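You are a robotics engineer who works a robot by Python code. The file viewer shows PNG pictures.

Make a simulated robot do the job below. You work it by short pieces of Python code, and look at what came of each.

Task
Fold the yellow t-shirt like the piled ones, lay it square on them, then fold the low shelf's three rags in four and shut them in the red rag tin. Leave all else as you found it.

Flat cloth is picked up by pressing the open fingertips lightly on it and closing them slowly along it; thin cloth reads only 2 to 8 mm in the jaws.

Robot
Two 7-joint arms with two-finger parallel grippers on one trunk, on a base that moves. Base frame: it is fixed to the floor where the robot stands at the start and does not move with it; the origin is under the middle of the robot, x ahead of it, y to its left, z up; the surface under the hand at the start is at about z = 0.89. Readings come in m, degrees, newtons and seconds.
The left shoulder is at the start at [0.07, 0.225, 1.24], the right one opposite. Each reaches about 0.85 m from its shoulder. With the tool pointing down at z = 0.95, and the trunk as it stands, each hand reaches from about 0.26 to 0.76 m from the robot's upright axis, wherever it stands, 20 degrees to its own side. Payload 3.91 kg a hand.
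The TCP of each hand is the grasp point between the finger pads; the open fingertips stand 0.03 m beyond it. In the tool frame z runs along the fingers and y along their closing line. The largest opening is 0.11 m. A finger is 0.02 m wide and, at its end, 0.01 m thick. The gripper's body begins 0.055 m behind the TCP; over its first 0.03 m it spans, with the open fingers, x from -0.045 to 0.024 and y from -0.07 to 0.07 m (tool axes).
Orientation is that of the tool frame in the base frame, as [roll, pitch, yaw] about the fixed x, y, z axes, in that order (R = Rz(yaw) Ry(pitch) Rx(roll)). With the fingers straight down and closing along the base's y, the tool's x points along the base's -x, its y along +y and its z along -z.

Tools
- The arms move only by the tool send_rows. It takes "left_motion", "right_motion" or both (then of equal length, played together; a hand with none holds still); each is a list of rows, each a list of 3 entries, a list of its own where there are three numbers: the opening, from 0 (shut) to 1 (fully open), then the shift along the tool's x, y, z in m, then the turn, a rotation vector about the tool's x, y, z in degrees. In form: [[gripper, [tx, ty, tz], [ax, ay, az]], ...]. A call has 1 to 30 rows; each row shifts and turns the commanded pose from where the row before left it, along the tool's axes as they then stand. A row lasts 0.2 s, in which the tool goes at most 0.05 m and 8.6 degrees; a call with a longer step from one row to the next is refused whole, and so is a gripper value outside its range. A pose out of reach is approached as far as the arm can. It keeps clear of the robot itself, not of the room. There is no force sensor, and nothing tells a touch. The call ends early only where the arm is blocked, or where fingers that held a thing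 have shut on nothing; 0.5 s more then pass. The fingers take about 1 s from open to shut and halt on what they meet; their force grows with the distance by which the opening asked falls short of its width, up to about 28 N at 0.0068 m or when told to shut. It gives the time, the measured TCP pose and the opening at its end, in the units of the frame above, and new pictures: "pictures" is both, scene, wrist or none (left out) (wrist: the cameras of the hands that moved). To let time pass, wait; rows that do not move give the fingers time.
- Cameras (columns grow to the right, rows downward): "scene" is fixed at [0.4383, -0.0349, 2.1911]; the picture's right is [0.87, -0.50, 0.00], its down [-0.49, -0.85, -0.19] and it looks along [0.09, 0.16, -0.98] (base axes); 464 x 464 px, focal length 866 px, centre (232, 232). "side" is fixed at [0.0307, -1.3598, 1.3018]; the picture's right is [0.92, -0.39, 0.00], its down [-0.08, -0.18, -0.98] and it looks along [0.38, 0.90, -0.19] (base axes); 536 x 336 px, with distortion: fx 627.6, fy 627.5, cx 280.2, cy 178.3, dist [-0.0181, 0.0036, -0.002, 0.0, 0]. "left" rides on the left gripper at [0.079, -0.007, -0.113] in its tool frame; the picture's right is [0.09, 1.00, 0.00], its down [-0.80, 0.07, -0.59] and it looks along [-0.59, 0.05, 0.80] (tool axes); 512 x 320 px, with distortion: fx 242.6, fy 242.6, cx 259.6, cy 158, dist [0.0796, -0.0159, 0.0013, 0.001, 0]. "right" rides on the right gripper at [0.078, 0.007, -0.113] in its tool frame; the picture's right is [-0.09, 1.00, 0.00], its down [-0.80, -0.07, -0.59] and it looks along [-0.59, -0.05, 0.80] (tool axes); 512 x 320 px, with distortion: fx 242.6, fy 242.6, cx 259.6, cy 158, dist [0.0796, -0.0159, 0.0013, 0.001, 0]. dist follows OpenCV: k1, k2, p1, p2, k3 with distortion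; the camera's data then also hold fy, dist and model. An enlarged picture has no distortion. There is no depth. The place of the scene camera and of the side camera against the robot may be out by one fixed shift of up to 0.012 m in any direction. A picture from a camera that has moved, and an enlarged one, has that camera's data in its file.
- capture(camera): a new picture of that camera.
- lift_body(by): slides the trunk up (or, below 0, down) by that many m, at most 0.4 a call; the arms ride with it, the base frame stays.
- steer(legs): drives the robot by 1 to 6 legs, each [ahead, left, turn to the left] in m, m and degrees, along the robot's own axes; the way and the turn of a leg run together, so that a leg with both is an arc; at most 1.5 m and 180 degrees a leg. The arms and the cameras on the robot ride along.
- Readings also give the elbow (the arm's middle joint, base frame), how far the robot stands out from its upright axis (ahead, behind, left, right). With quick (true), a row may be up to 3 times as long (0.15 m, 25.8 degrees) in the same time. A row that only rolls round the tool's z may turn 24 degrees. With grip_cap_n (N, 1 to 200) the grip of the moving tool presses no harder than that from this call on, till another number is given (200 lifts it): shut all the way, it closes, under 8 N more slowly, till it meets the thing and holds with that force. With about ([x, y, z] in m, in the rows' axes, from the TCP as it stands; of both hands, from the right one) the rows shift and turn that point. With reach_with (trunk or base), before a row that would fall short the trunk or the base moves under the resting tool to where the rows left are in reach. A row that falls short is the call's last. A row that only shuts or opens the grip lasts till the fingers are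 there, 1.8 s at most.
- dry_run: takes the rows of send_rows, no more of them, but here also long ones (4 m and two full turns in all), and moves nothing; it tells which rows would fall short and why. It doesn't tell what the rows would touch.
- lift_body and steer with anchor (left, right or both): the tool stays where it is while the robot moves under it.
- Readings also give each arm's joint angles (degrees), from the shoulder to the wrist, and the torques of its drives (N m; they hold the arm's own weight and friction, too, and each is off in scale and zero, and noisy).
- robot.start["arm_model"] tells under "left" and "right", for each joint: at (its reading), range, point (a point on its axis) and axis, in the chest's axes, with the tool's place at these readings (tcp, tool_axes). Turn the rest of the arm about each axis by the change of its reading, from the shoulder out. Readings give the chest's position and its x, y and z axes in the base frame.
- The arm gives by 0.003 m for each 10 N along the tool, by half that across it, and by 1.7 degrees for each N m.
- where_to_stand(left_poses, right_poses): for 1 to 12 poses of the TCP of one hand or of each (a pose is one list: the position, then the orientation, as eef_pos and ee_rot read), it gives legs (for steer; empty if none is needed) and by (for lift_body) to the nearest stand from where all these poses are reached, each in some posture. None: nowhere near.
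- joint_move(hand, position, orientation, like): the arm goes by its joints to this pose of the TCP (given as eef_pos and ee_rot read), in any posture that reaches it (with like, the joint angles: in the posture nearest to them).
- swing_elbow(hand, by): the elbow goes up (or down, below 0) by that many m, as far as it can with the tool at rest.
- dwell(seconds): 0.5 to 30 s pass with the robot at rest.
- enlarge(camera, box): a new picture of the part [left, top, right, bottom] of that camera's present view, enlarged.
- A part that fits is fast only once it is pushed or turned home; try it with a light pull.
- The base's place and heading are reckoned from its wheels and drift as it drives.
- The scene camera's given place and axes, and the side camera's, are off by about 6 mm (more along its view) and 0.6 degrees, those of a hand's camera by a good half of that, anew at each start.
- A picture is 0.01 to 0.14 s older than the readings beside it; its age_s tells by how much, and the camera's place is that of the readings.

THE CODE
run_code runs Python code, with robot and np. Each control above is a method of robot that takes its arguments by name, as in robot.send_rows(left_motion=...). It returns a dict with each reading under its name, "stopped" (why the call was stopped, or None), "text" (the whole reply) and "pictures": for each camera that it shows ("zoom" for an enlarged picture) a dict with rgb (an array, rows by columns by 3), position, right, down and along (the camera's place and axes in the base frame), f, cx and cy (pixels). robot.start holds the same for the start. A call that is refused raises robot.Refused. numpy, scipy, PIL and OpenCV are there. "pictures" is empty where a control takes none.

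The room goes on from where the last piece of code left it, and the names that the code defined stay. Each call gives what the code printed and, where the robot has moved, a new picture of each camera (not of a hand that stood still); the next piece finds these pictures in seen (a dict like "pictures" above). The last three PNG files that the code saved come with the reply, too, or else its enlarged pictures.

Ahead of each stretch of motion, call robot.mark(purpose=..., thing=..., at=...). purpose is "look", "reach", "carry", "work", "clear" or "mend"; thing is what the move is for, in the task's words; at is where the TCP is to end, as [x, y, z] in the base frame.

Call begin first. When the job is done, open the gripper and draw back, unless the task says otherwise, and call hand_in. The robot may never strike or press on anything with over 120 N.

Request:
begin()

```text
The code runs in /workdir/runs/start0.
t: 0.0
left_eef_pos: [0.353, 0.3712, 1.1208]
left_ee_rot: [-179.9, 0.0, -179.9]
left_finger_gap: 0.11
left_joint angles: [6.4, 128.3, 3.0, 125.3, -73.1, 36.1, 129.8]
left_joint torques: [6.07, 8.38, 6.54, -3.34, 0.04, -0.02, -0.02]
left_elbow: [0.069, 0.46, 1.428]
right_eef_pos: [0.4433, 0.003, 1.0936]
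right_ee_rot: [-180.0, -0.1, -180.0]
right_finger_gap: 0.11
right_joint angles: [149.8, -2.2, -138.5, 104.1, -27.1, 47.7, -162.7]
right_joint torques: [11.66, 5.36, 2.53, -5.87, 0.04, 0.08, -0.01]
right_elbow: [0.233, -0.2001, 1.491]
trunk travel left (down, up): [-0.735, 0.205]
robot x, y, heading: [0.0009, -0.0009, 0.3]
stands out: [0.49, 0.26, 0.54, 0.29]
chest position: [0.0038, 0.0022, 1.2394]
chest axes: [[1.0, 0.0, -0.0031], [0.0, 1.0, -0.0018], [0.0031, 0.0018, 1.0]]
at 0 s; pictures: scene, right, left, side
```

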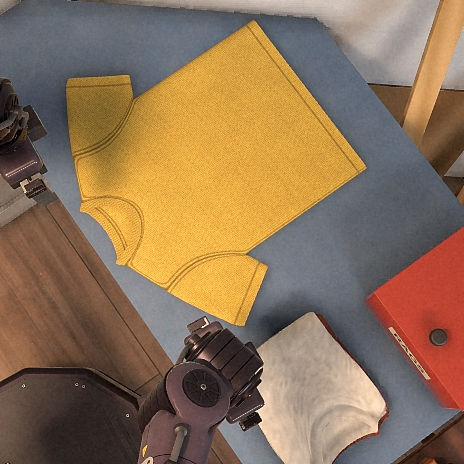

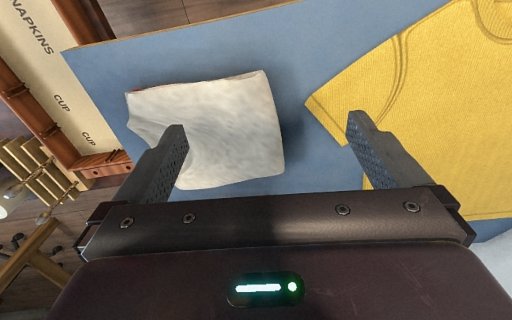

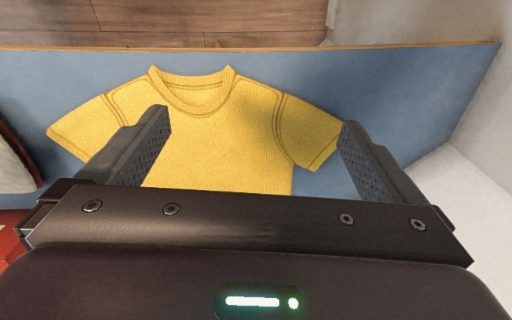

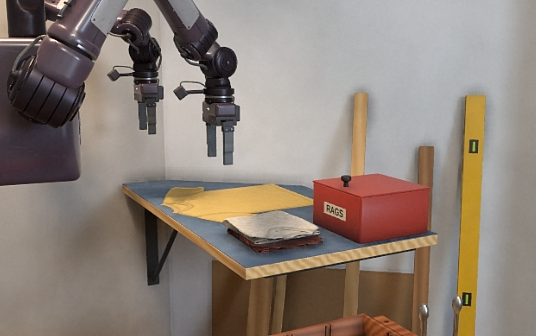

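```python
print(robot.start.keys())
print(robot.start['text'])
for k,v in robot.start['pictures'].items():
    print(k, {kk:vv for kk,vv in v.items() if kk!='rgb'})
print(robot.start['arm_model'])
r=robot.enlarge(camera='scene',box=[230,290,420,464]); print(r['text'])
r=robot.enlarge(camera='side',box=[200,160,450,300])
r=robot.enlarge(camera='scene',box=[0,0,464,464])
```

```text
dict_keys(['stopped', 'text', 't', 'left_eef_pos', 'left_ee_rot', 'left_finger_gap', 'left_joint angles', 'left_joint torques', 'left_elbow', 'right_eef_pos', 'right_ee_rot', 'right_finger_gap', 'right_joint angles', 'right_joint torques', 'right_elbow', 'trunk travel left (down, up)', 'robot x, y, heading', 'stands out', 'chest position', 'chest axes', 'pictures', 'arm_model'])
t: 0.0
left_eef_pos: [0.353, 0.3712, 1.1208]
left_ee_rot: [-179.9, 0.0, -179.9]
left_finger_gap: 0.11
left_joint angles: [6.4, 128.3, 3.0, 125.3, -73.1, 36.1, 129.8]
left_joint torques: [6.07, 8.38, 6.54, -3.34, 0.04, -0.02, -0.02]
left_elbow: [0.069, 0.46, 1.428]
right_eef_pos: [0.4433, 0.003, 1.0936]
right_ee_rot: [-180.0, -0.1, -180.0]
right_finger_gap: 0.11
right_joint angles: [149.8, -2.2, -138.5, 104.1, -27.1, 47.7, -162.7]
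right_joint torques: [11.66, 5.36, 2.53, -5.87, 0.04, 0.08, -0.01]
right_elbow: [0.233, -0.2001, 1.491]
trunk travel left (down, up): [-0.735, 0.205]
robot x, y, heading: [0.0009, -0.0009, 0.3]
stands out: [0.49, 0.26, 0.54, 0.29]
chest position: [0.0038, 0.0022, 1.2394]
chest axes: [[1.0, 0.0, -0.0031], [0.0, 1.0, -0.0018], [0.0031, 0.0018, 1.0]]
scene {'position': array([ 0.4383, -0.0349,  2.1911]), 'right': array([ 0.8685, -0.4957,  0.    ]), 'down': array([-0.487 , -0.8532, -0.1869]), 'along': array([ 0.0926,  0.1623, -0.9824]), 'f': 865.8, 'cx': 232.0, 'cy': 232.0, 'age_s': 0.096}
right {'position': array([0.3656, 0.01  , 1.2062]), 'right': array([0.0863, 0.9963, 0.0012]), 'down': array([ 0.8026, -0.0703,  0.5924]), 'along': array([ 0.5903, -0.0501, -0.8056]), 'f': 242.6, 'cx': 259.6, 'cy': 158.0, 'fy': 242.6, 'dist': array([ 0.0796, -0.0159,  0.0013,  0.001 ,  0.    ]), 'model': 'radial', 'age_s': 0.022}
left {'position': array([0.2739, 0.3645, 1.2338]), 'right': array([-0.0902,  0.9959, -0.0014]), 'down': array([0.8011, 0.0733, 0.594 ]), 'along': array([ 0.5916,  0.0525, -0.8045]), 'f': 242.6, 'cx': 259.6, 'cy': 158.0, 'fy': 242.6, 'dist': array([ 0.0796, -0.0159,  0.0013,  0.001 ,  0.    ]), 'model': 'radial', 'age_s': 0.036}
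side {'position': array([ 0.0307, -1.3598,  1.3018]), 'right': array([ 0.9203, -0.3913,  0.    ]), 'down': array([-0.0755, -0.1777, -0.9812]), 'along': array([ 0.3839,  0.903 , -0.1931]), 'f': 627.6, 'cx': 280.2, 'cy': 178.3, 'fy': 627.5, 'dist': array([-0.0181,  0.0036, -0.002 ,  0.    ,  0.    ]), 'model': 'radial', 'age_s': 0.082}
{'left': {'at': [6.35, 128.34, 3.02, 125.29, -73.09, 36.12, 129.8], 'range': [[-66.0, 170.0], [-23.0, 147.0], [-147.0, 147.0], [2.0, 144.0], [-84.0, 84.0], [-115.0, 115.0], [-172.0, 172.0]], 'point': [[0.0662, 0.1528, 0.0007], [0.0662, 0.2228, 0.0008], [0.0598, 0.2933, 0.0564], [0.0648, 0.4571, 0.1892], [0.3164, 0.3329, 0.1353], [0.345, 0.367, 0.0749], [0.3453, 0.3671, 0.0199]], 'axis': [[0.0, -1.0, -0.0018], [0.9935, -0.0002, 0.1137], [0.0705, -0.7833, -0.6176], [0.1414, 0.6208, -0.7711], [-0.5129, -0.6203, -0.5934], [-0.769, 0.6393, -0.0036], [-0.0059, -0.0015, 1.0]], 'slides': [False, False, False, False, False, False, False], 'tcp': [0.3461, 0.3673, -0.1151], 'tool_axes': [[-1.0, -0.001, -0.0059], [-0.001, 1.0, 0.0014], [0.0059, 0.0015, -1.0]]}, 'right': {'at': [149.83, -2.18, -138.5, 104.13, -27.14, 47.68, -162.71], 'range': [[-66.0, 170.0], [-23.0, 147.0], [-147.0, 147.0], [2.0, 144.0], [-84.0, 84.0], [-115.0, 115.0], [-172.0, 172.0]], 'point': [[0.0662, -0.1572, 0.0001], [0.0662, -0.2272, 0.0], [0.1111, -0.2239, 0.0779], [0.2288, -0.203, 0.2518], [0.3826, -0.0184, 0.0972], [0.4358, -0.0017, 0.047], [0.436, -0.0015, -0.008]], 'axis': [[0.0, -1.0, -0.0018], [0.8661, 0.0009, -0.4998], [0.4995, 0.0365, 0.8656], [-0.5881, 0.7479, 0.3078], [0.6397, 0.1972, 0.7429], [-0.2976, 0.9547, 0.0028], [0.0041, 0.0043, -1.0]], 'slides': [False, False, False, False, False, False, False], 'tcp': [0.4365, -0.0009, -0.143], 'tool_axes': [[-1.0, -0.0004, -0.0041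], [-0.0004, 1.0, 0.0043], [0.0041, 0.0043, -1.0]]}}
2.44 times; it has an f, cx and cy of its own
at 0 s; pictures: 002_zoom.png, 003_zoom.png, 004_zoom.png
```

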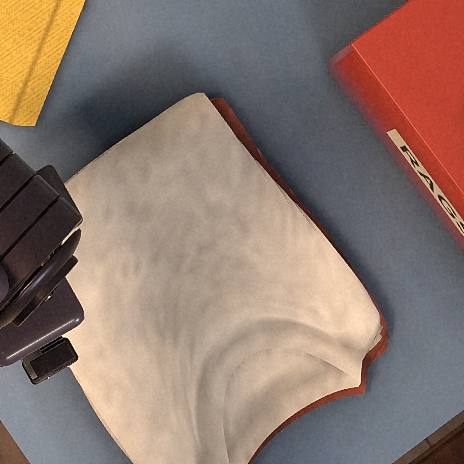

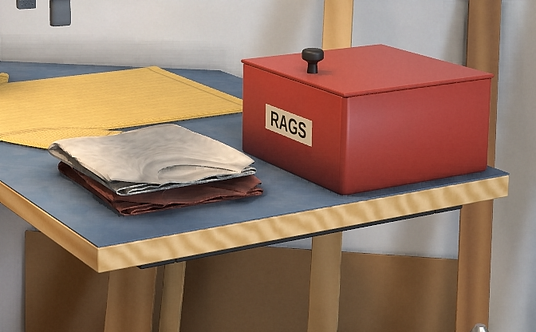

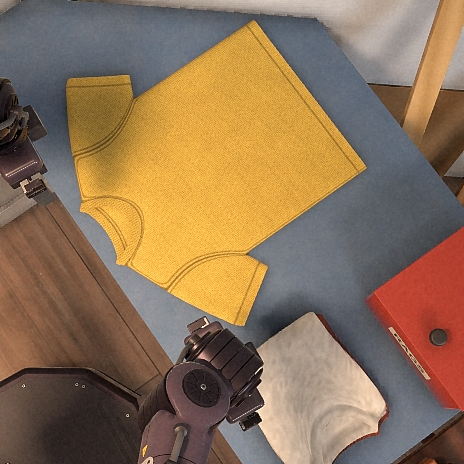

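```python
import cv2, numpy as np
from PIL import Image
from scipy.spatial.transform import Rotation as Rot
def ray(p,u,v):
    fy=p.get('fy',p['f'])
    if 'dist' in p and p['dist'] is not None:
        K=np.array([[p['f'],0,p['cx']],[0,fy,p['cy']],[0,0,1.]])
        xy=cv2.undistortPoints(np.array([[[u,v]]],float),K,np.array(p['dist'],float))[0,0]
    else: xy=[(u-p['cx'])/p['f'],(v-p['cy'])/fy]
    d=np.array(p['right'])*xy[0]+np.array(p['down'])*xy[1]+np.array(p['along'])
    return np.array(p['position']),d/np.linalg.norm(d)
def onz(p,u,v,z):
    o,d=ray(p,u,v); return o+d*(z-o[2])/d[2]
def proj(p,P):
    P=np.atleast_2d(P)-np.array(p['position'])
    x=P@np.array(p['right']);y=P@np.array(p['down']);z=P@np.array(p['along'])
    x=x/z;y=y/z
    if 'dist' in p and p['dist'] is not None:
        k1,k2,p1,p2,k3=p['dist']; r2=x*x+y*y; f=1+k1*r2+k2*r2**2+k3*r2**3
        x,y=x*f+2*p1*x*y+p2*(r2+2*x*x), y*f+p1*(r2+2*y*y)+2*p2*x*y
        x=np.where(r2>3,1e3,x)
    x=np.where(z<=0,1e3,x)
    return np.stack([x*p['f']+p['cx'],y*p.get('fy',p['f'])+p['cy']],-1)
def tri(*obs):
    A=np.zeros((3,3));b=np.zeros(3);R=[]
    for p,u,v in obs:
        o,d=ray(p,u,v);M=np.eye(3)-np.outer(d,d);A+=M;b+=M@o;R.append((o,M))
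    X=np.linalg.solve(A,b)
    return X,[round(float(np.linalg.norm(M@(X-o))),4) for o,M in R]
def ortho(p,z,x0,x1,y0,y1,s=1000,name=None,grid=0.05):
    # picture: up=+x, left=+y
    H=int((x1-x0)*s);W=int((y1-y0)*s)
    xs=x1-np.arange(H)/s; ys=y1-np.arange(W)/s
    X,Y=np.meshgrid(xs,ys,indexing='ij')
    uv=proj(p,np.stack([X.ravel(),Y.ravel(),np.full(X.size,z)],-1)).reshape(H,W,2).astype(np.float32)
    im=cv2.remap(np.ascontiguousarray(p['rgb']),uv[...,0],uv[...,1],cv2.INTER_CUBIC)
    if grid:
        ov=im.copy()
        for x in np.arange(np.ceil(x0/grid),np.floor(x1/grid)+1)*grid:
            r=int(round((x1-x)*s));cv2.line(ov,(0,r),(W,r),(255,255,255),1)
        for y in np.arange(np.ceil(y0/grid),np.floor(y1/grid)+1)*grid:
            c=int(round((y1-y)*s));cv2.line(ov,(c,0),(c,H),(255,255,255),1)
        im=cv2.addWeighted(im,0.72,ov,0.28,0)
        for x in np.arange(np.ceil(x0/grid),np.floor(x1/grid)+1)*grid:
            r=int(round((x1-x)*s));cv2.putText(im,'%.2f'%x,(2,r-2),0,0.4,(0,255,0),1)
        for y in np.arange(np.ceil(y0/grid),np.floor(y1/grid)+1)*grid:
            c=int(round((y1-y)*s));cv2.putText(im,'%.2f'%y,(c+2,12),0,0.4,(0,255,0),1)
    if name: Image.fromarray(im).save(name)
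    return im
def save(p,name,k=2):
    im=Image.fromarray(p['rgb']); im.resize((im.width*k,im.height*k),Image.BICUBIC).save(name)
S0=robot.start['pictures']
ortho(S0['scene'],0.89,0.2,0.95,-0.4,0.7,s=1000,name='o1.png')
save(S0['right'],'r.png');save(S0['left'],'l.png')
```

```text
at 0 s; pictures: o1.png, r.png, l.png
```

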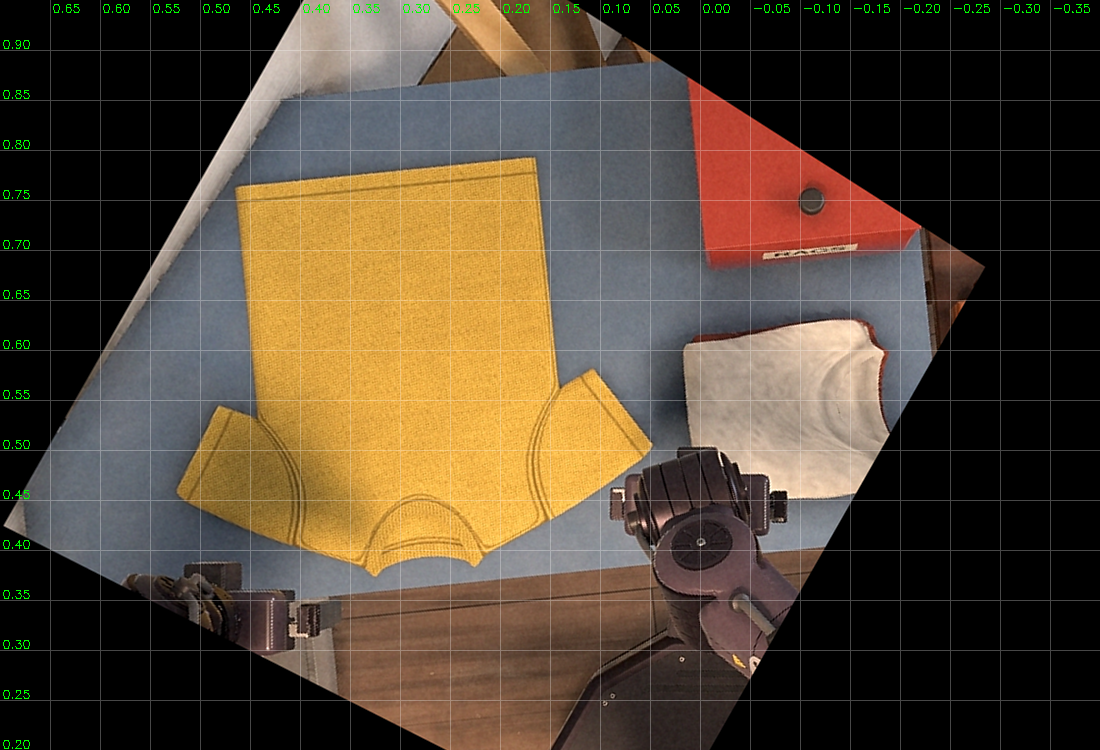

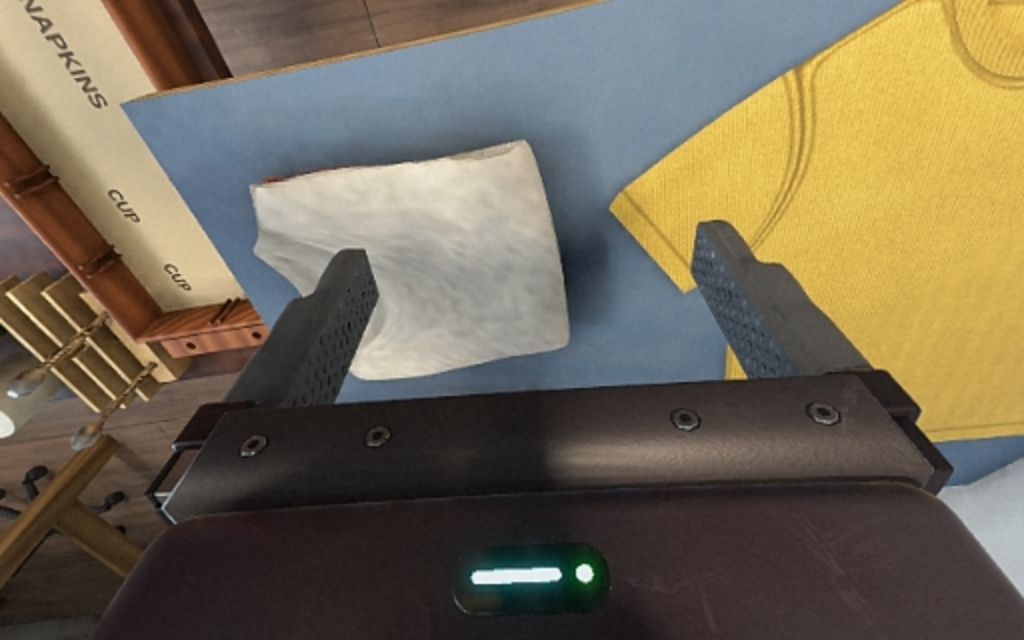

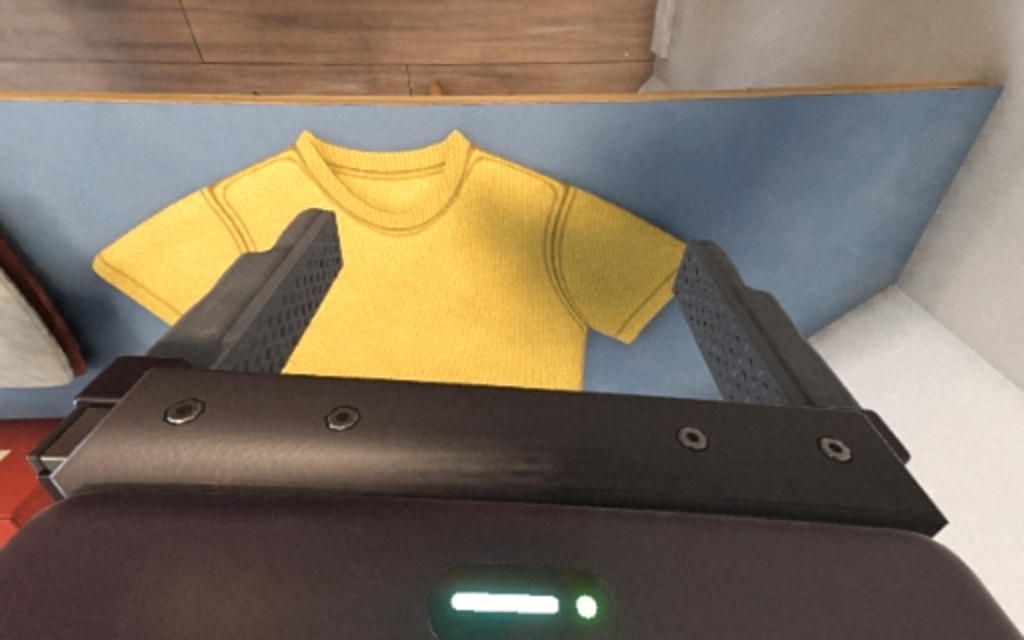

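```python
def zoom(cam,box,name=None,k=2):
    r=robot.enlarge(camera=cam,box=box); p=r['pictures']['zoom']
    if name: save(p,name,k)
    return p
z1=zoom('side',[220,200,330,262],'a.png')
z2=zoom('right',[110,55,300,200],'b.png')
z3=zoom('scene',[290,370,400,464],'c.png')
```

```text
at 0 s; pictures: a.png, b.png, c.png
```

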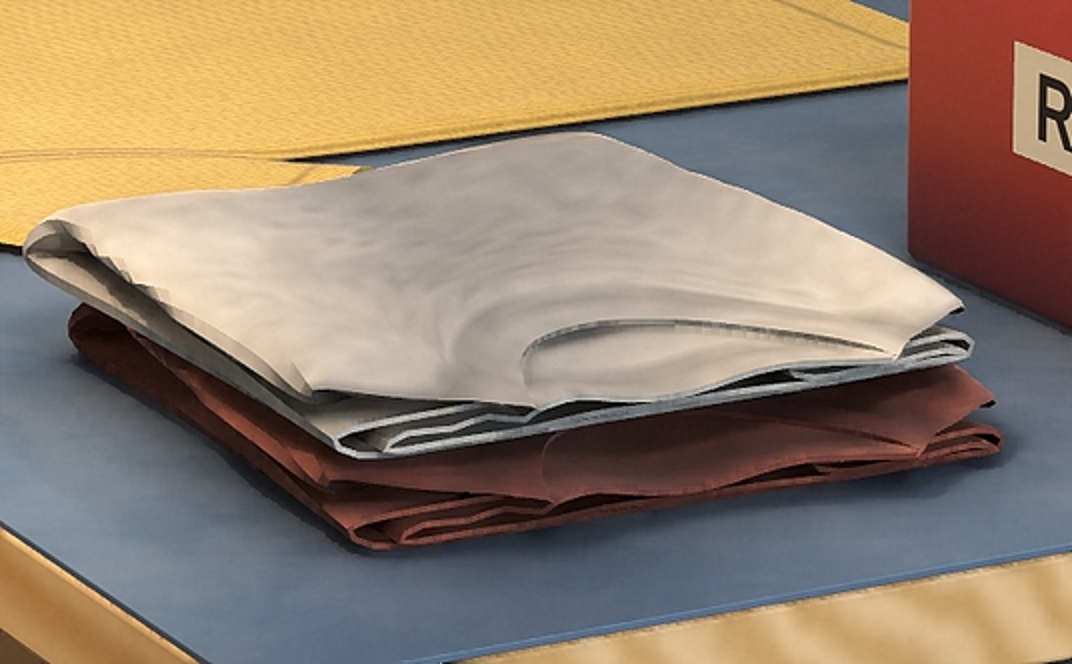

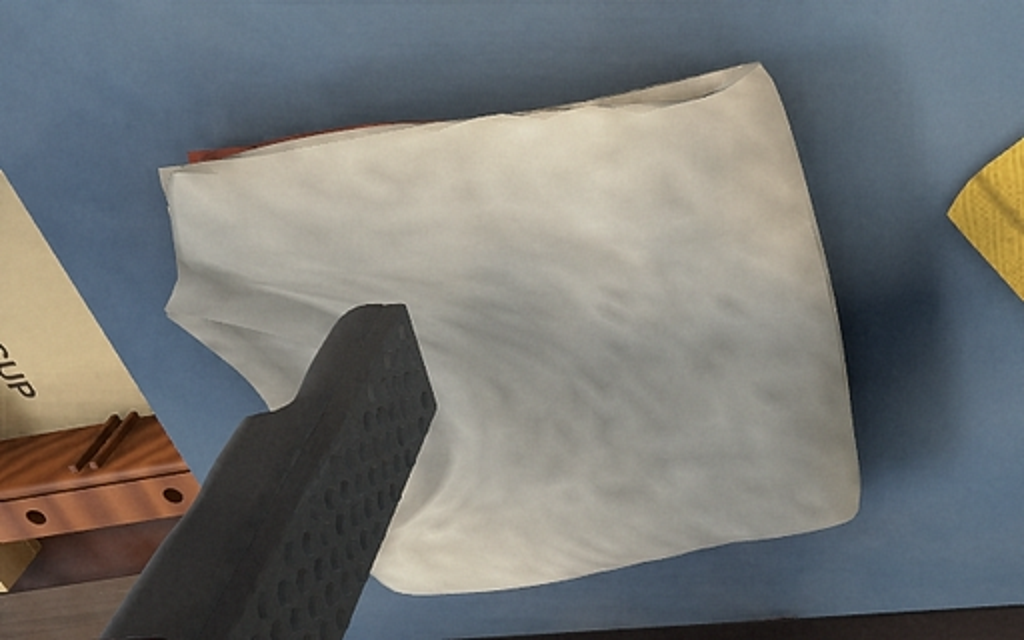

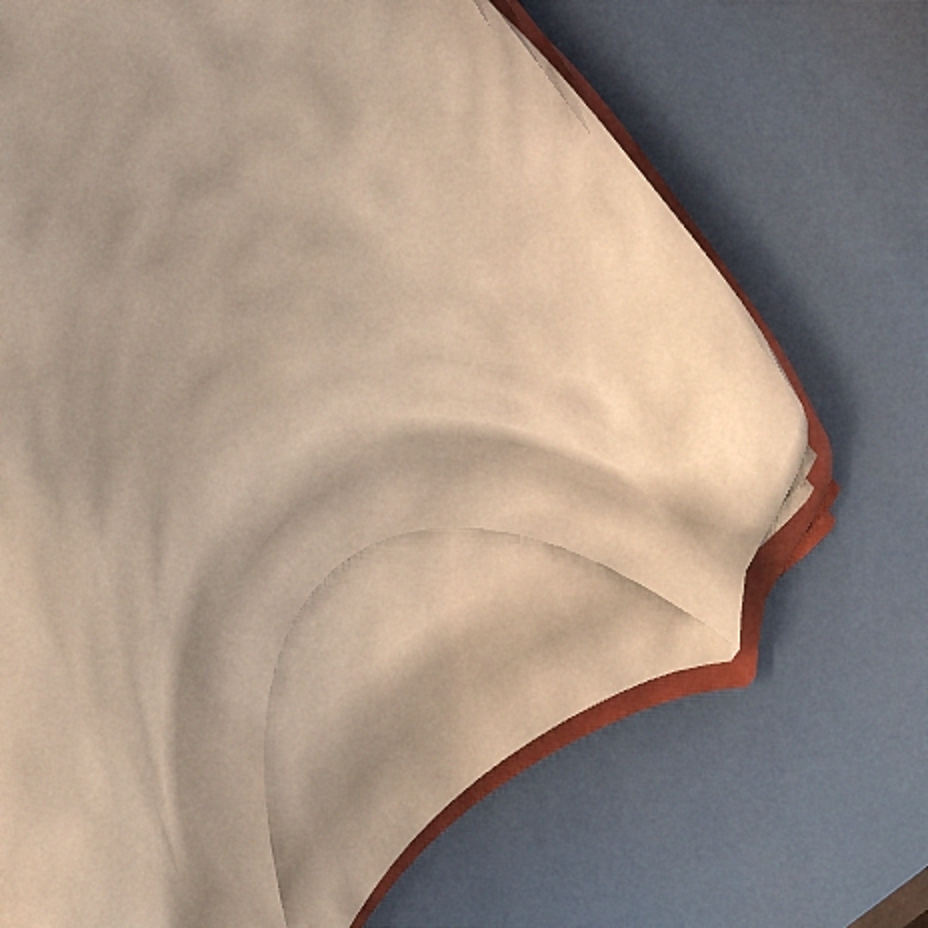

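```python
import time
z1=zoom('side',[245,222,325,256],'a.png')
z2=zoom('left',[130,50,260,130],'b.png')
z3=zoom('side',[150,175,260,230],'c.png')
```

```text
at 0 s; pictures: a.png, b.png, c.png
```

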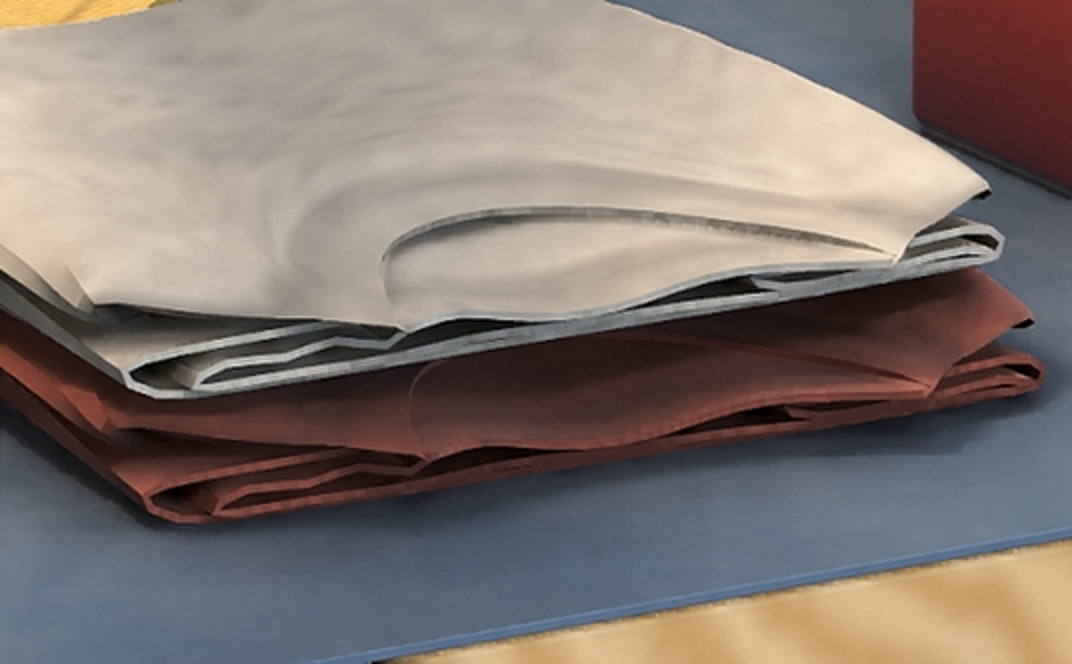

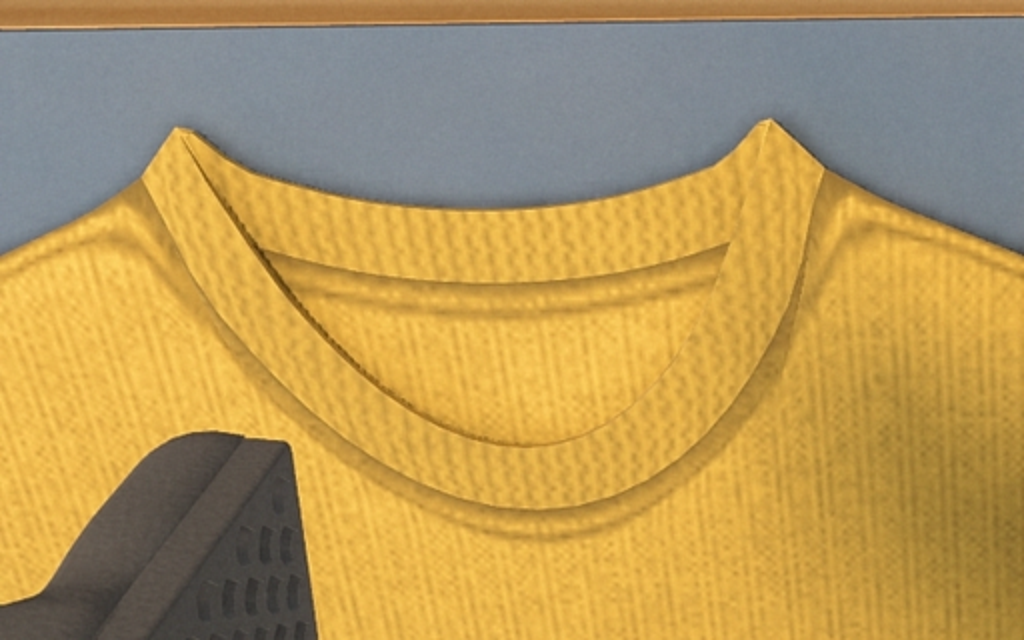

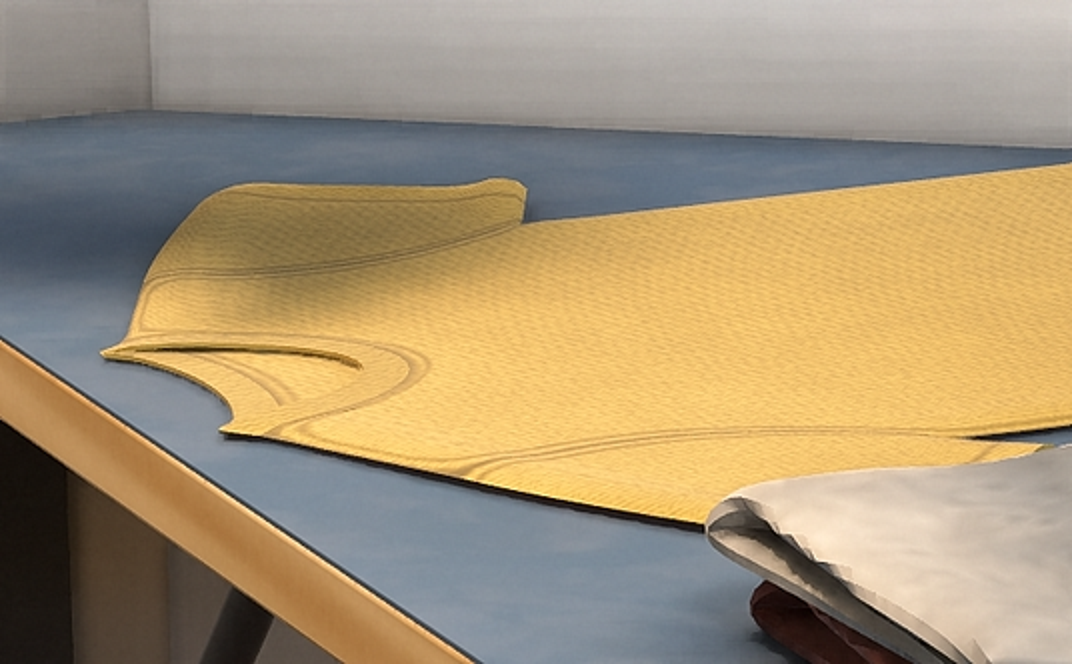

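```python
sc,L,R_,sd=S0['scene'],S0['left'],S0['right'],S0['side']
# collar tips, sleeve tips
print(tri((sc,80,210),(L,229,65)))
print(tri((sc,117,264),(L,152.5,65.5)))
print(tri((sc,244,325),(L,46.5,133),(R_,305,104)))
print(tri((sc,131,75),(L,315,171)))
print(tri((L,46.5,133),(R_,305,104)))
print('corner',tri((R_,61,52),(sd,245.7,268)))
for uv in [(500,43.5),(447,143),(405,167),(0,48.5),(250,51)]:
    print(uv,onz(L,*uv,0.89).round(3))
for uv in [(327,39),(320,44),(330,0),(335,20)]:
    print(uv,onz(L,*uv,0.0).round(3))
ortho(L,0.89,0.1,0.95,-0.1,1.0,s=900,name='o1.png')
ortho(R_,0.89,0.1,0.95,-0.5,0.6,s=900,name='o2.png')
save(sd,'c.png')
```

```text
(array([0.3755576 , 0.32940836, 0.88018341]), [0.0013, 0.0013])
(array([0.3856752 , 0.22562167, 0.88406912]), [0.0014, 0.0014])
(array([0.50577526, 0.05369546, 0.89634751]), [0.0062, 0.0016, 0.0062])
(array([0.54815468, 0.48620956, 0.88619833]), [0.005, 0.005])
(array([0.50321878, 0.05861225, 0.90084674]), [0.002, 0.002])
corner (array([ 0.4282953 , -0.23663348,  0.88384042]), [0.0052, 0.0052])
(500, 43.5) [0.323 0.668 0.89 ]
(447, 143) [0.469 0.686 0.89 ]
(405, 167) [0.523 0.643 0.89 ]
(0, 48.5) [0.386 0.046 0.89 ]
(250, 51) [0.354 0.359 0.89 ]
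(327, 39) [0.48 0.69 0.  ]
(320, 44) [0.503 0.664 0.   ]
(330, 0) [0.338 0.663 0.   ]
(335, 20) [0.405 0.705 0.   ]
at 0 s; pictures: o1.png, o2.png, c.png
```

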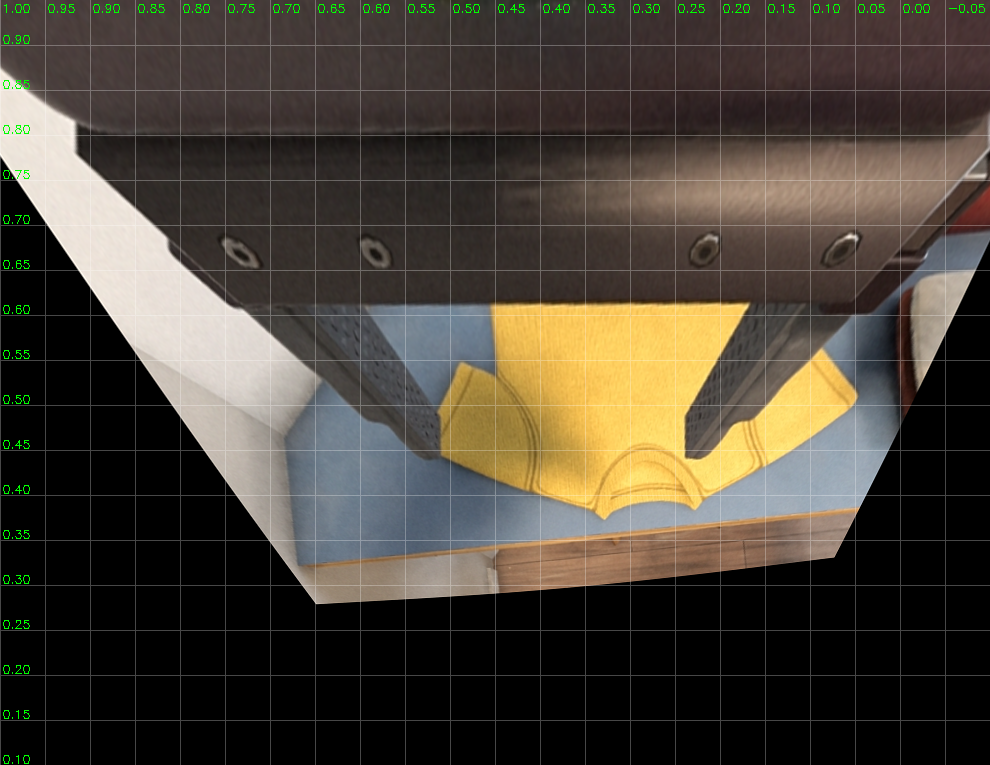

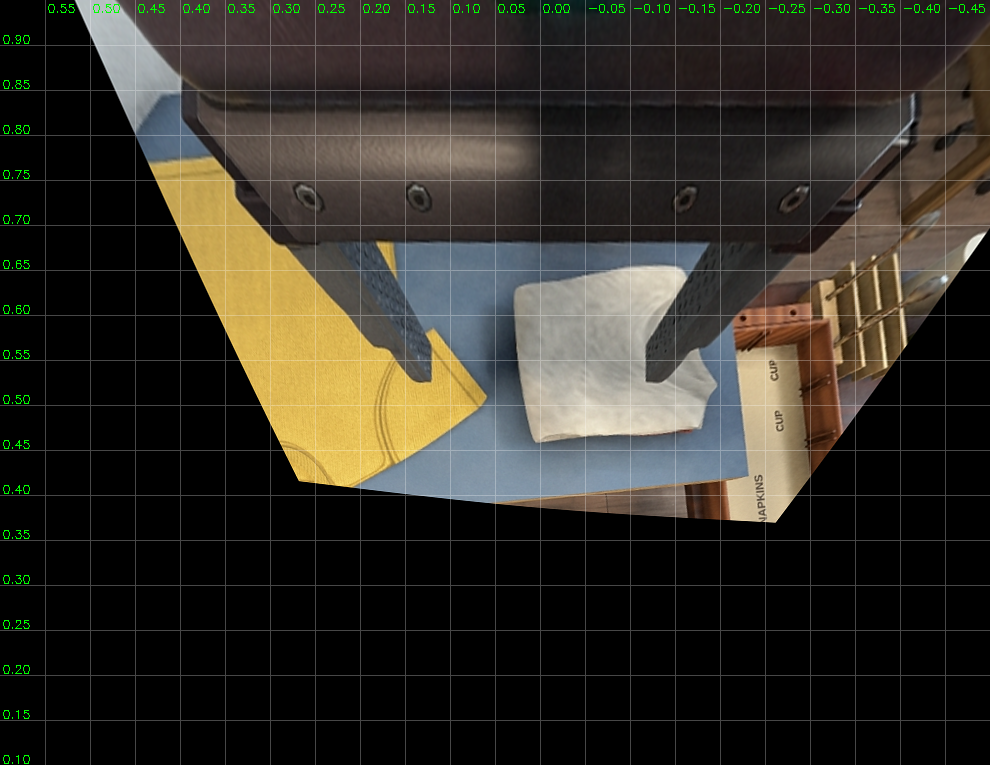

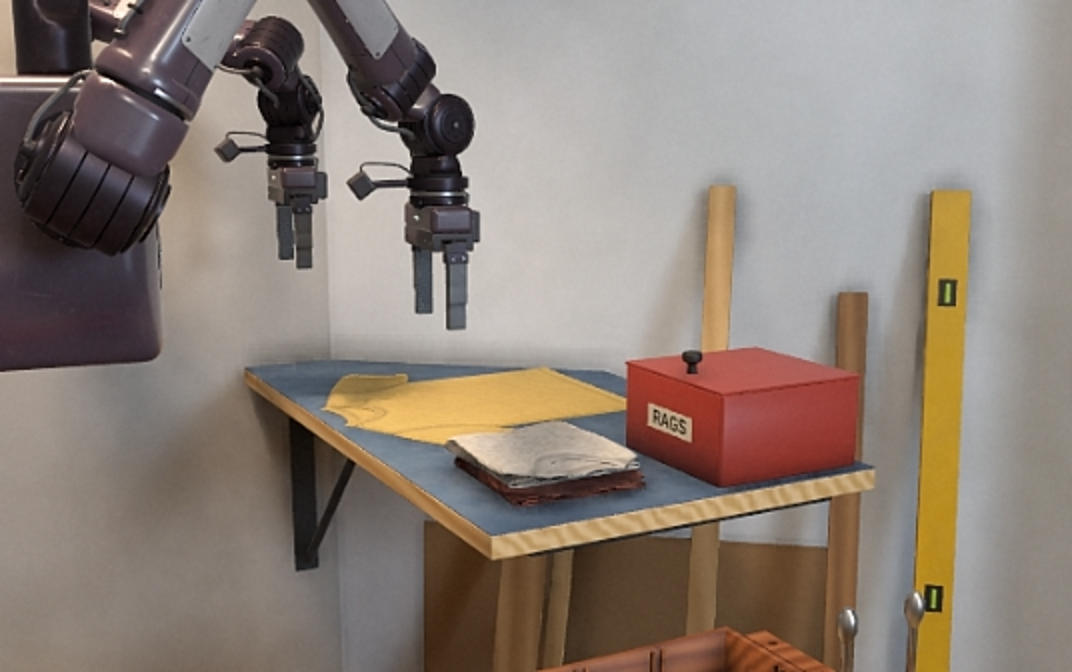

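```python
z1=zoom('right',[0,0,200,250],'a.png')
z2=zoom('side',[240,260,536,336],'b.png')
z3=zoom('scene',[0,330,200,464],'c.png')
```

```text
at 0 s; pictures: a.png, b.png, c.png
```

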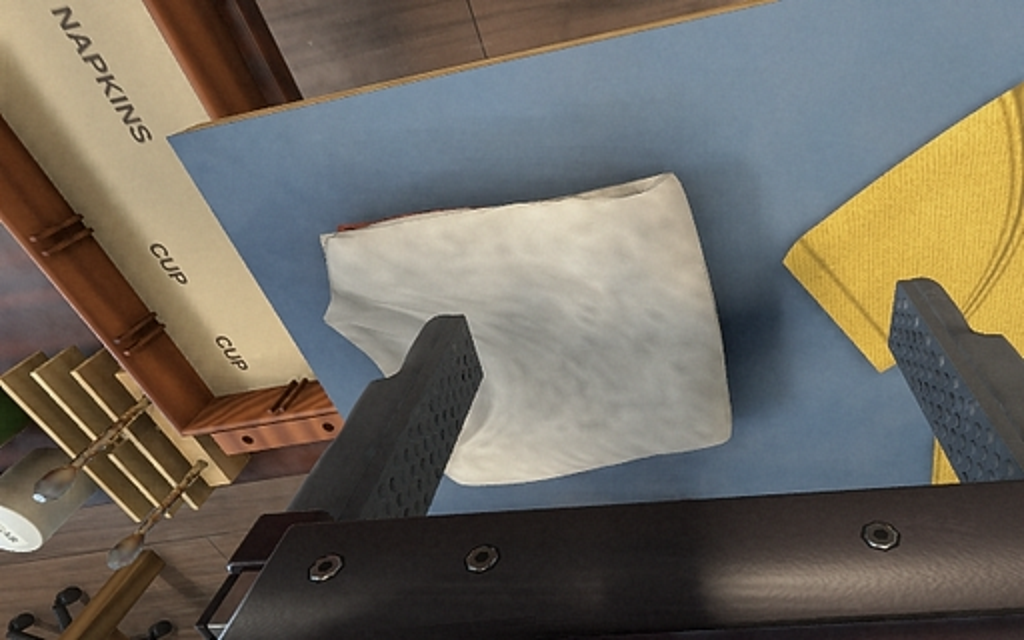

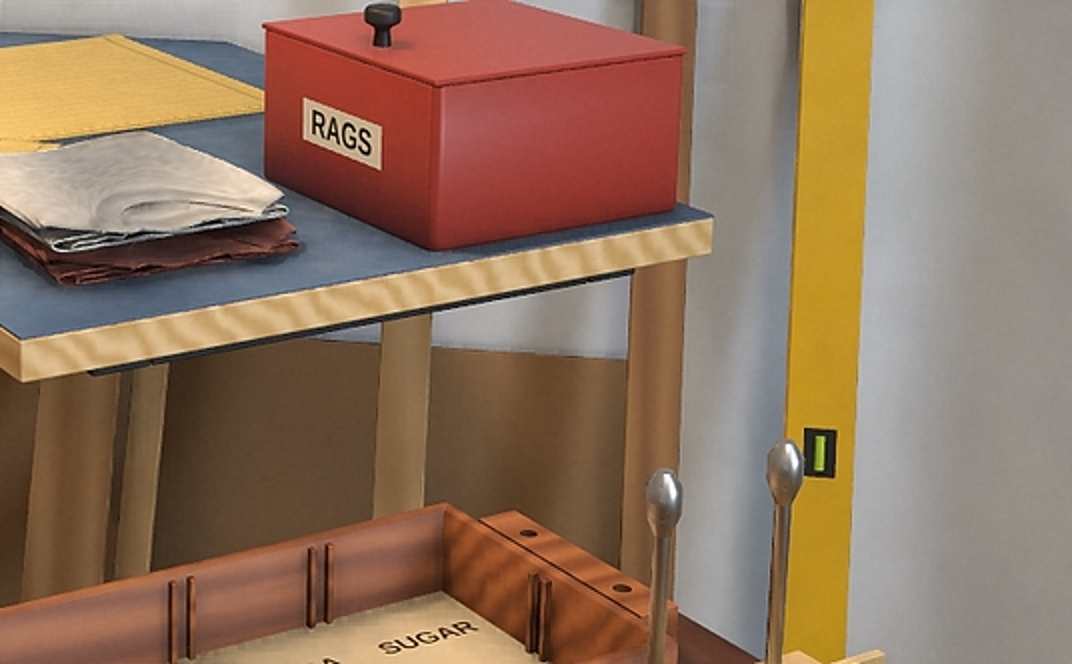

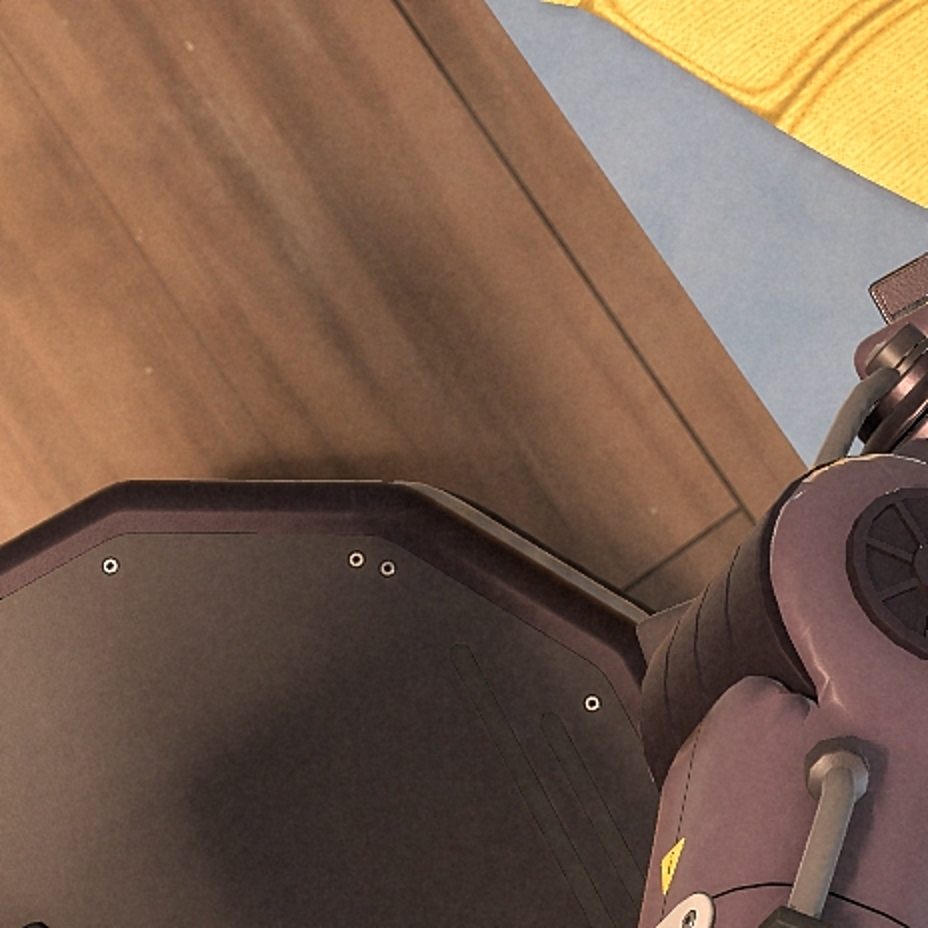

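```python
print(tri((z1,48/2,488/2),(z2,664/2,490/2)))
print(tri((z1,120/2,553/2),(z2,786/2,460/2)))
print(tri((z1,213/2,432/2),(z2,680/2,608/2)))
for z in (0.65,0.7):
  print(z,onz(z2,445/2,505/2,z).round(3),onz(z2,0,608/2,z).round(3),onz(z1,180/2,435/2,z).round(3),onz(z1,225/2,0,z).round(3),onz(z1,255/2,0,z).round(3),onz(z1,303/2,98/2,z).round(3))
ortho(R_,0.62,0.1,1.1,-0.9,0.2,s=800,name='o2.png')
AM=robot.start['arm_model']
def fk(hand,q):
    m=AM[hand];R=np.eye(3);t=np.zeros(3);pts=[];axs=[]
    for i in range(7):
        p=np.array(m['point'][i]);a=np.array(m['axis'][i]);a=a/np.linalg.norm(a)
        pts.append(R@p+t);axs.append(R@a)
        Ri=Rot.from_rotvec(a*np.radians(q[i]-m['at'][i])).as_matrix()
        t=t+R@(p-Ri@p);R=R@Ri
    return R@np.array(m['tcp'])+t, R@np.array(m['tool_axes']).T, np.array(pts),np.array(axs)
print(fk('left',AM['left']['at'])[:2])
r=robot.dry_run(right_motion=[[1,[-0.33,0.2,0.17],[0,0,0]]]);print(r)
```

```text
(array([ 0.67149356, -0.49533863,  0.85310758]), [0.0058, 0.0058])
(array([ 0.7510081 , -0.48793723,  0.85197101]), [0.007, 0.007])
(array([ 0.713644  , -0.44565676,  0.75361305]), [0.0157, 0.0157])
0.65 [ 0.817 -0.054  0.65 ] [ 0.472 -0.084  0.65 ] [ 0.771 -0.573  0.65 ] [ 0.376 -0.318  0.65 ] [ 0.378 -0.296  0.65 ] [ 0.446 -0.288  0.65 ]
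0.7 [ 0.757 -0.154  0.7  ] [ 0.438 -0.182  0.7  ] [ 0.734 -0.521  0.7  ] [ 0.375 -0.288  0.7  ] [ 0.377 -0.268  0.7  ] [ 0.439 -0.262  0.7  ]
(array([ 0.3461,  0.3673, -0.1151]), array([[-1.    , -0.001 ,  0.0059],
       [-0.001 ,  1.    ,  0.0015],
       [-0.0059,  0.0014, -1.    ]]))
{'stopped': None, 'text': "right hand would fall short: row 1 (row 1: the arm would meet the robot's body; short by 0.291 m and 0.0 degrees; no clear posture reaches the last pose from here; it does with the base 0.212 m ahead and 0.212 to the left; with reach_with the robot looks for a place from which the rows are in reach)", 'right hand would fall short': "row 1 (row 1: the arm would meet the robot's body; short by 0.291 m and 0.0 degrees; no clear posture reaches the last pose from here; it does with the base 0.212 m ahead and 0.212 to the left; with reach_with the robot looks for a place from which the rows are in reach)", 'pictures': {}}
at 0 s; pictures: scene, side, o2.png
```

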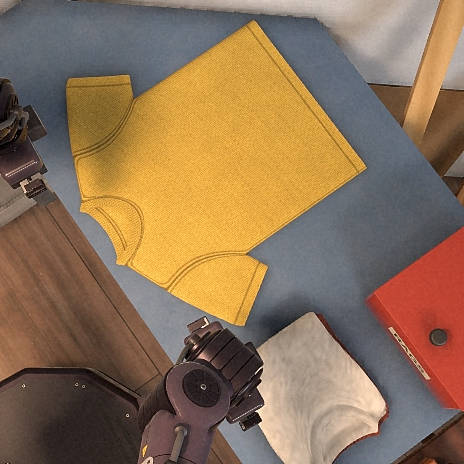

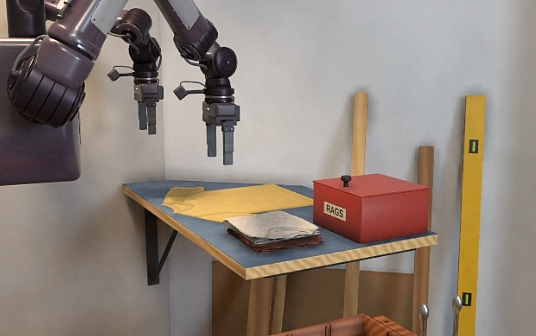

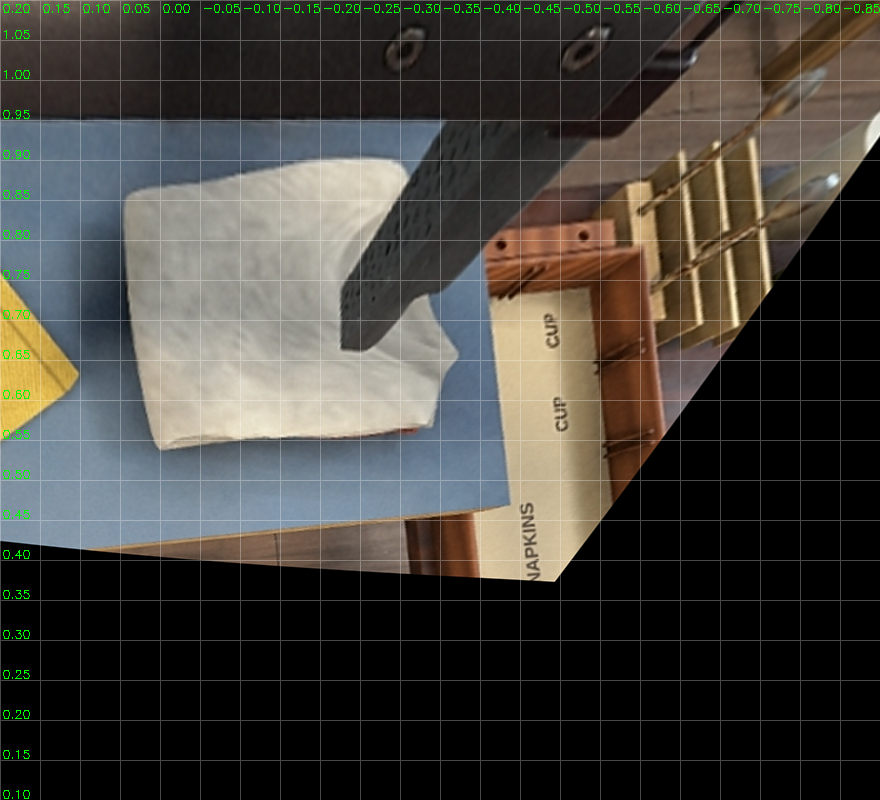

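```python
O=np.array([0.36,0.30,0]);TH=5.8;ZT=0.886
def Rz(d):return Rot.from_euler('z',d,degrees=True).as_matrix()
def Rx(d):return Rot.from_euler('x',d,degrees=True).as_matrix()
def Ry(d):return Rot.from_euler('y',d,degrees=True).as_matrix()
def T(a,b,h=0):return O+Rz(TH)@np.array([a,b,0])+np.array([0,0,ZT+h])
def Ti(P):
    v=Rz(-TH)@(np.array(P)-O);v[2]-=ZT;return v
DOWN=np.diag([-1.,1,-1])
def ori(yaw=0,fa=0,fb=0):
    # yaw rel. table; fingers leaning toward +a by fa, toward +b by fb
    return Rz(TH)@Ry(-fa)@Rx(fb)@Rz(yaw)@DOWN
def eul(R):return Rot.from_matrix(R).as_euler('xyz',degrees=True)
def mat(e):return Rot.from_euler('xyz',e,degrees=True).as_matrix()
last=robot.start
def cur(h):return np.array(last[h+'_eef_pos'],float),mat(last[h+'_ee_rot'])
def row(g,p0,R0,p1,R1):
    return [float(g),[float(x) for x in R0.T@(p1-p0)],[float(x) for x in Rot.from_matrix(R0.T@R1).as_rotvec(degrees=True)]]
def asif(stand,p,R,dz=0):
    # stand=(a,b,heading rel table): pose as seen from the robot's present stand
    s=T(stand[0],stand[1]);s[2]=dz;Rs=Rz(TH+stand[2])
    x,y,hd=last['robot x, y, heading'];Rn=Rz(hd)
    return np.array([x,y,0])+Rn@Rs.T@(p-s),Rn@Rs.T@R
def dry(poses,stand=None,dz=0):
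    kw={}
    for h,lst in poses.items():
        p0,R0=cur(h);rows=[]
        for p,R in lst:
            if stand is not None:p,R=asif(stand,p,R,dz)
            rows.append(row(1,p0,R0,p,R));p0,R0=p,R
        kw[h+'_motion']=rows
    return robot.dry_run(**kw)['text']
print(robot.where_to_stand(left_poses=[list(T(.055,-.109,.028))+list(eul(ori()))],right_poses=[list(T(.40,-.109,.028))+list(eul(ori()))])['text'])
for st in [(-.26,-.2,15),(-.26,-.2,25),(-.26,-.15,15),(-.24,-.15,20),(-.26,-.12,10)]:
    print(st,dry({'left':[(T(.055,-.109,.028),ori())]},st),'|',dry({'right':[(T(.40,-.109,.028),ori())]},st))
```

```text
legs: [[0.225, 0.225, 0.0], [0.0, 0.0, 15.0]]
by: 0.1
(-0.26, -0.2, 15) left hand would fall short: row 1 (row 1: joint 1, 2, 7 at its end (1 is at the shoulder); short by 0.125 m and 4.0 degrees; the last pose is in reach with the trunk moved by 0.05 m; with reach_with the robot looks for a place from which the rows are in reach) | right hand would fall short: row 1 (row 1: joint 3, 7 at its end (1 is at the shoulder); short by 0.156 m and 7.0 degrees; another posture of the arm reaches the last pose; with reach_with the robot looks for a place from which the rows are in reach)
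(-0.26, -0.2, 25) left hand would fall short: row 1 (row 1: joint 1, 2 at its end (1 is at the shoulder); short by 0.167 m and 8.0 degrees; the last pose is in reach with the trunk moved by 0.05 m; with reach_with the robot looks for a place from which the rows are in reach) | right hand would fall short: row 1 (row 1: joint 3, 7 at its end (1 is at the shoulder); short by 0.19 m and 14.0 degrees; another posture of the arm reaches the last pose; with reach_with the robot looks for a place from which the rows are in reach)
(-0.26, -0.15, 15) left hand would fall short: row 1 (row 1: joint 1, 7 at its end (1 is at the shoulder); short by 0.195 m and 6.0 degrees; the last pose is in reach with the trunk moved by -0.05 m; with reach_with the robot looks for a place from which the rows are in reach) | right hand would fall short: row 1 (row 1: joint 3, 7 at its end (1 is at the shoulder); short by 0.179 m and 8.0 degrees; another posture of the arm reaches the last pose; with reach_with the robot looks for a place from which the rows are in reach)
(-0.24, -0.15, 20) left hand would fall short: row 1 (row 1: joint 1, 7 at its end (1 is at the shoulder); short by 0.218 m and 9.0 degrees; another posture of the arm reaches the last pose; with reach_with the robot looks for a place from which the rows are in reach) | right hand would fall short: row 1 (row 1: joint 3, 7 at its end (1 is at the shoulder); short by 0.175 m and 10.0 degrees; another posture of the arm reaches the last pose; with reach_with the robot looks for a place from which the rows are in reach)
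(-0.26, -0.12, 10) left hand would fall short: row 1 (row 1: joint 1, 7 at its end (1 is at the shoulder); short by 0.219 m and 5.0 degrees; the last pose is in reach with the trunk moved by -0.05 m; with reach_with the robot looks for a place from which the rows are in reach) | right hand would fall short: row 1 (row 1: joint 3, 7 at its end (1 is at the shoulder); short by 0.178 m and 6.0 degrees; another posture of the arm reaches the last pose; with reach_with the robot looks for a place from which the rows are in reach)
at 0 s; pictures: scene, side
```

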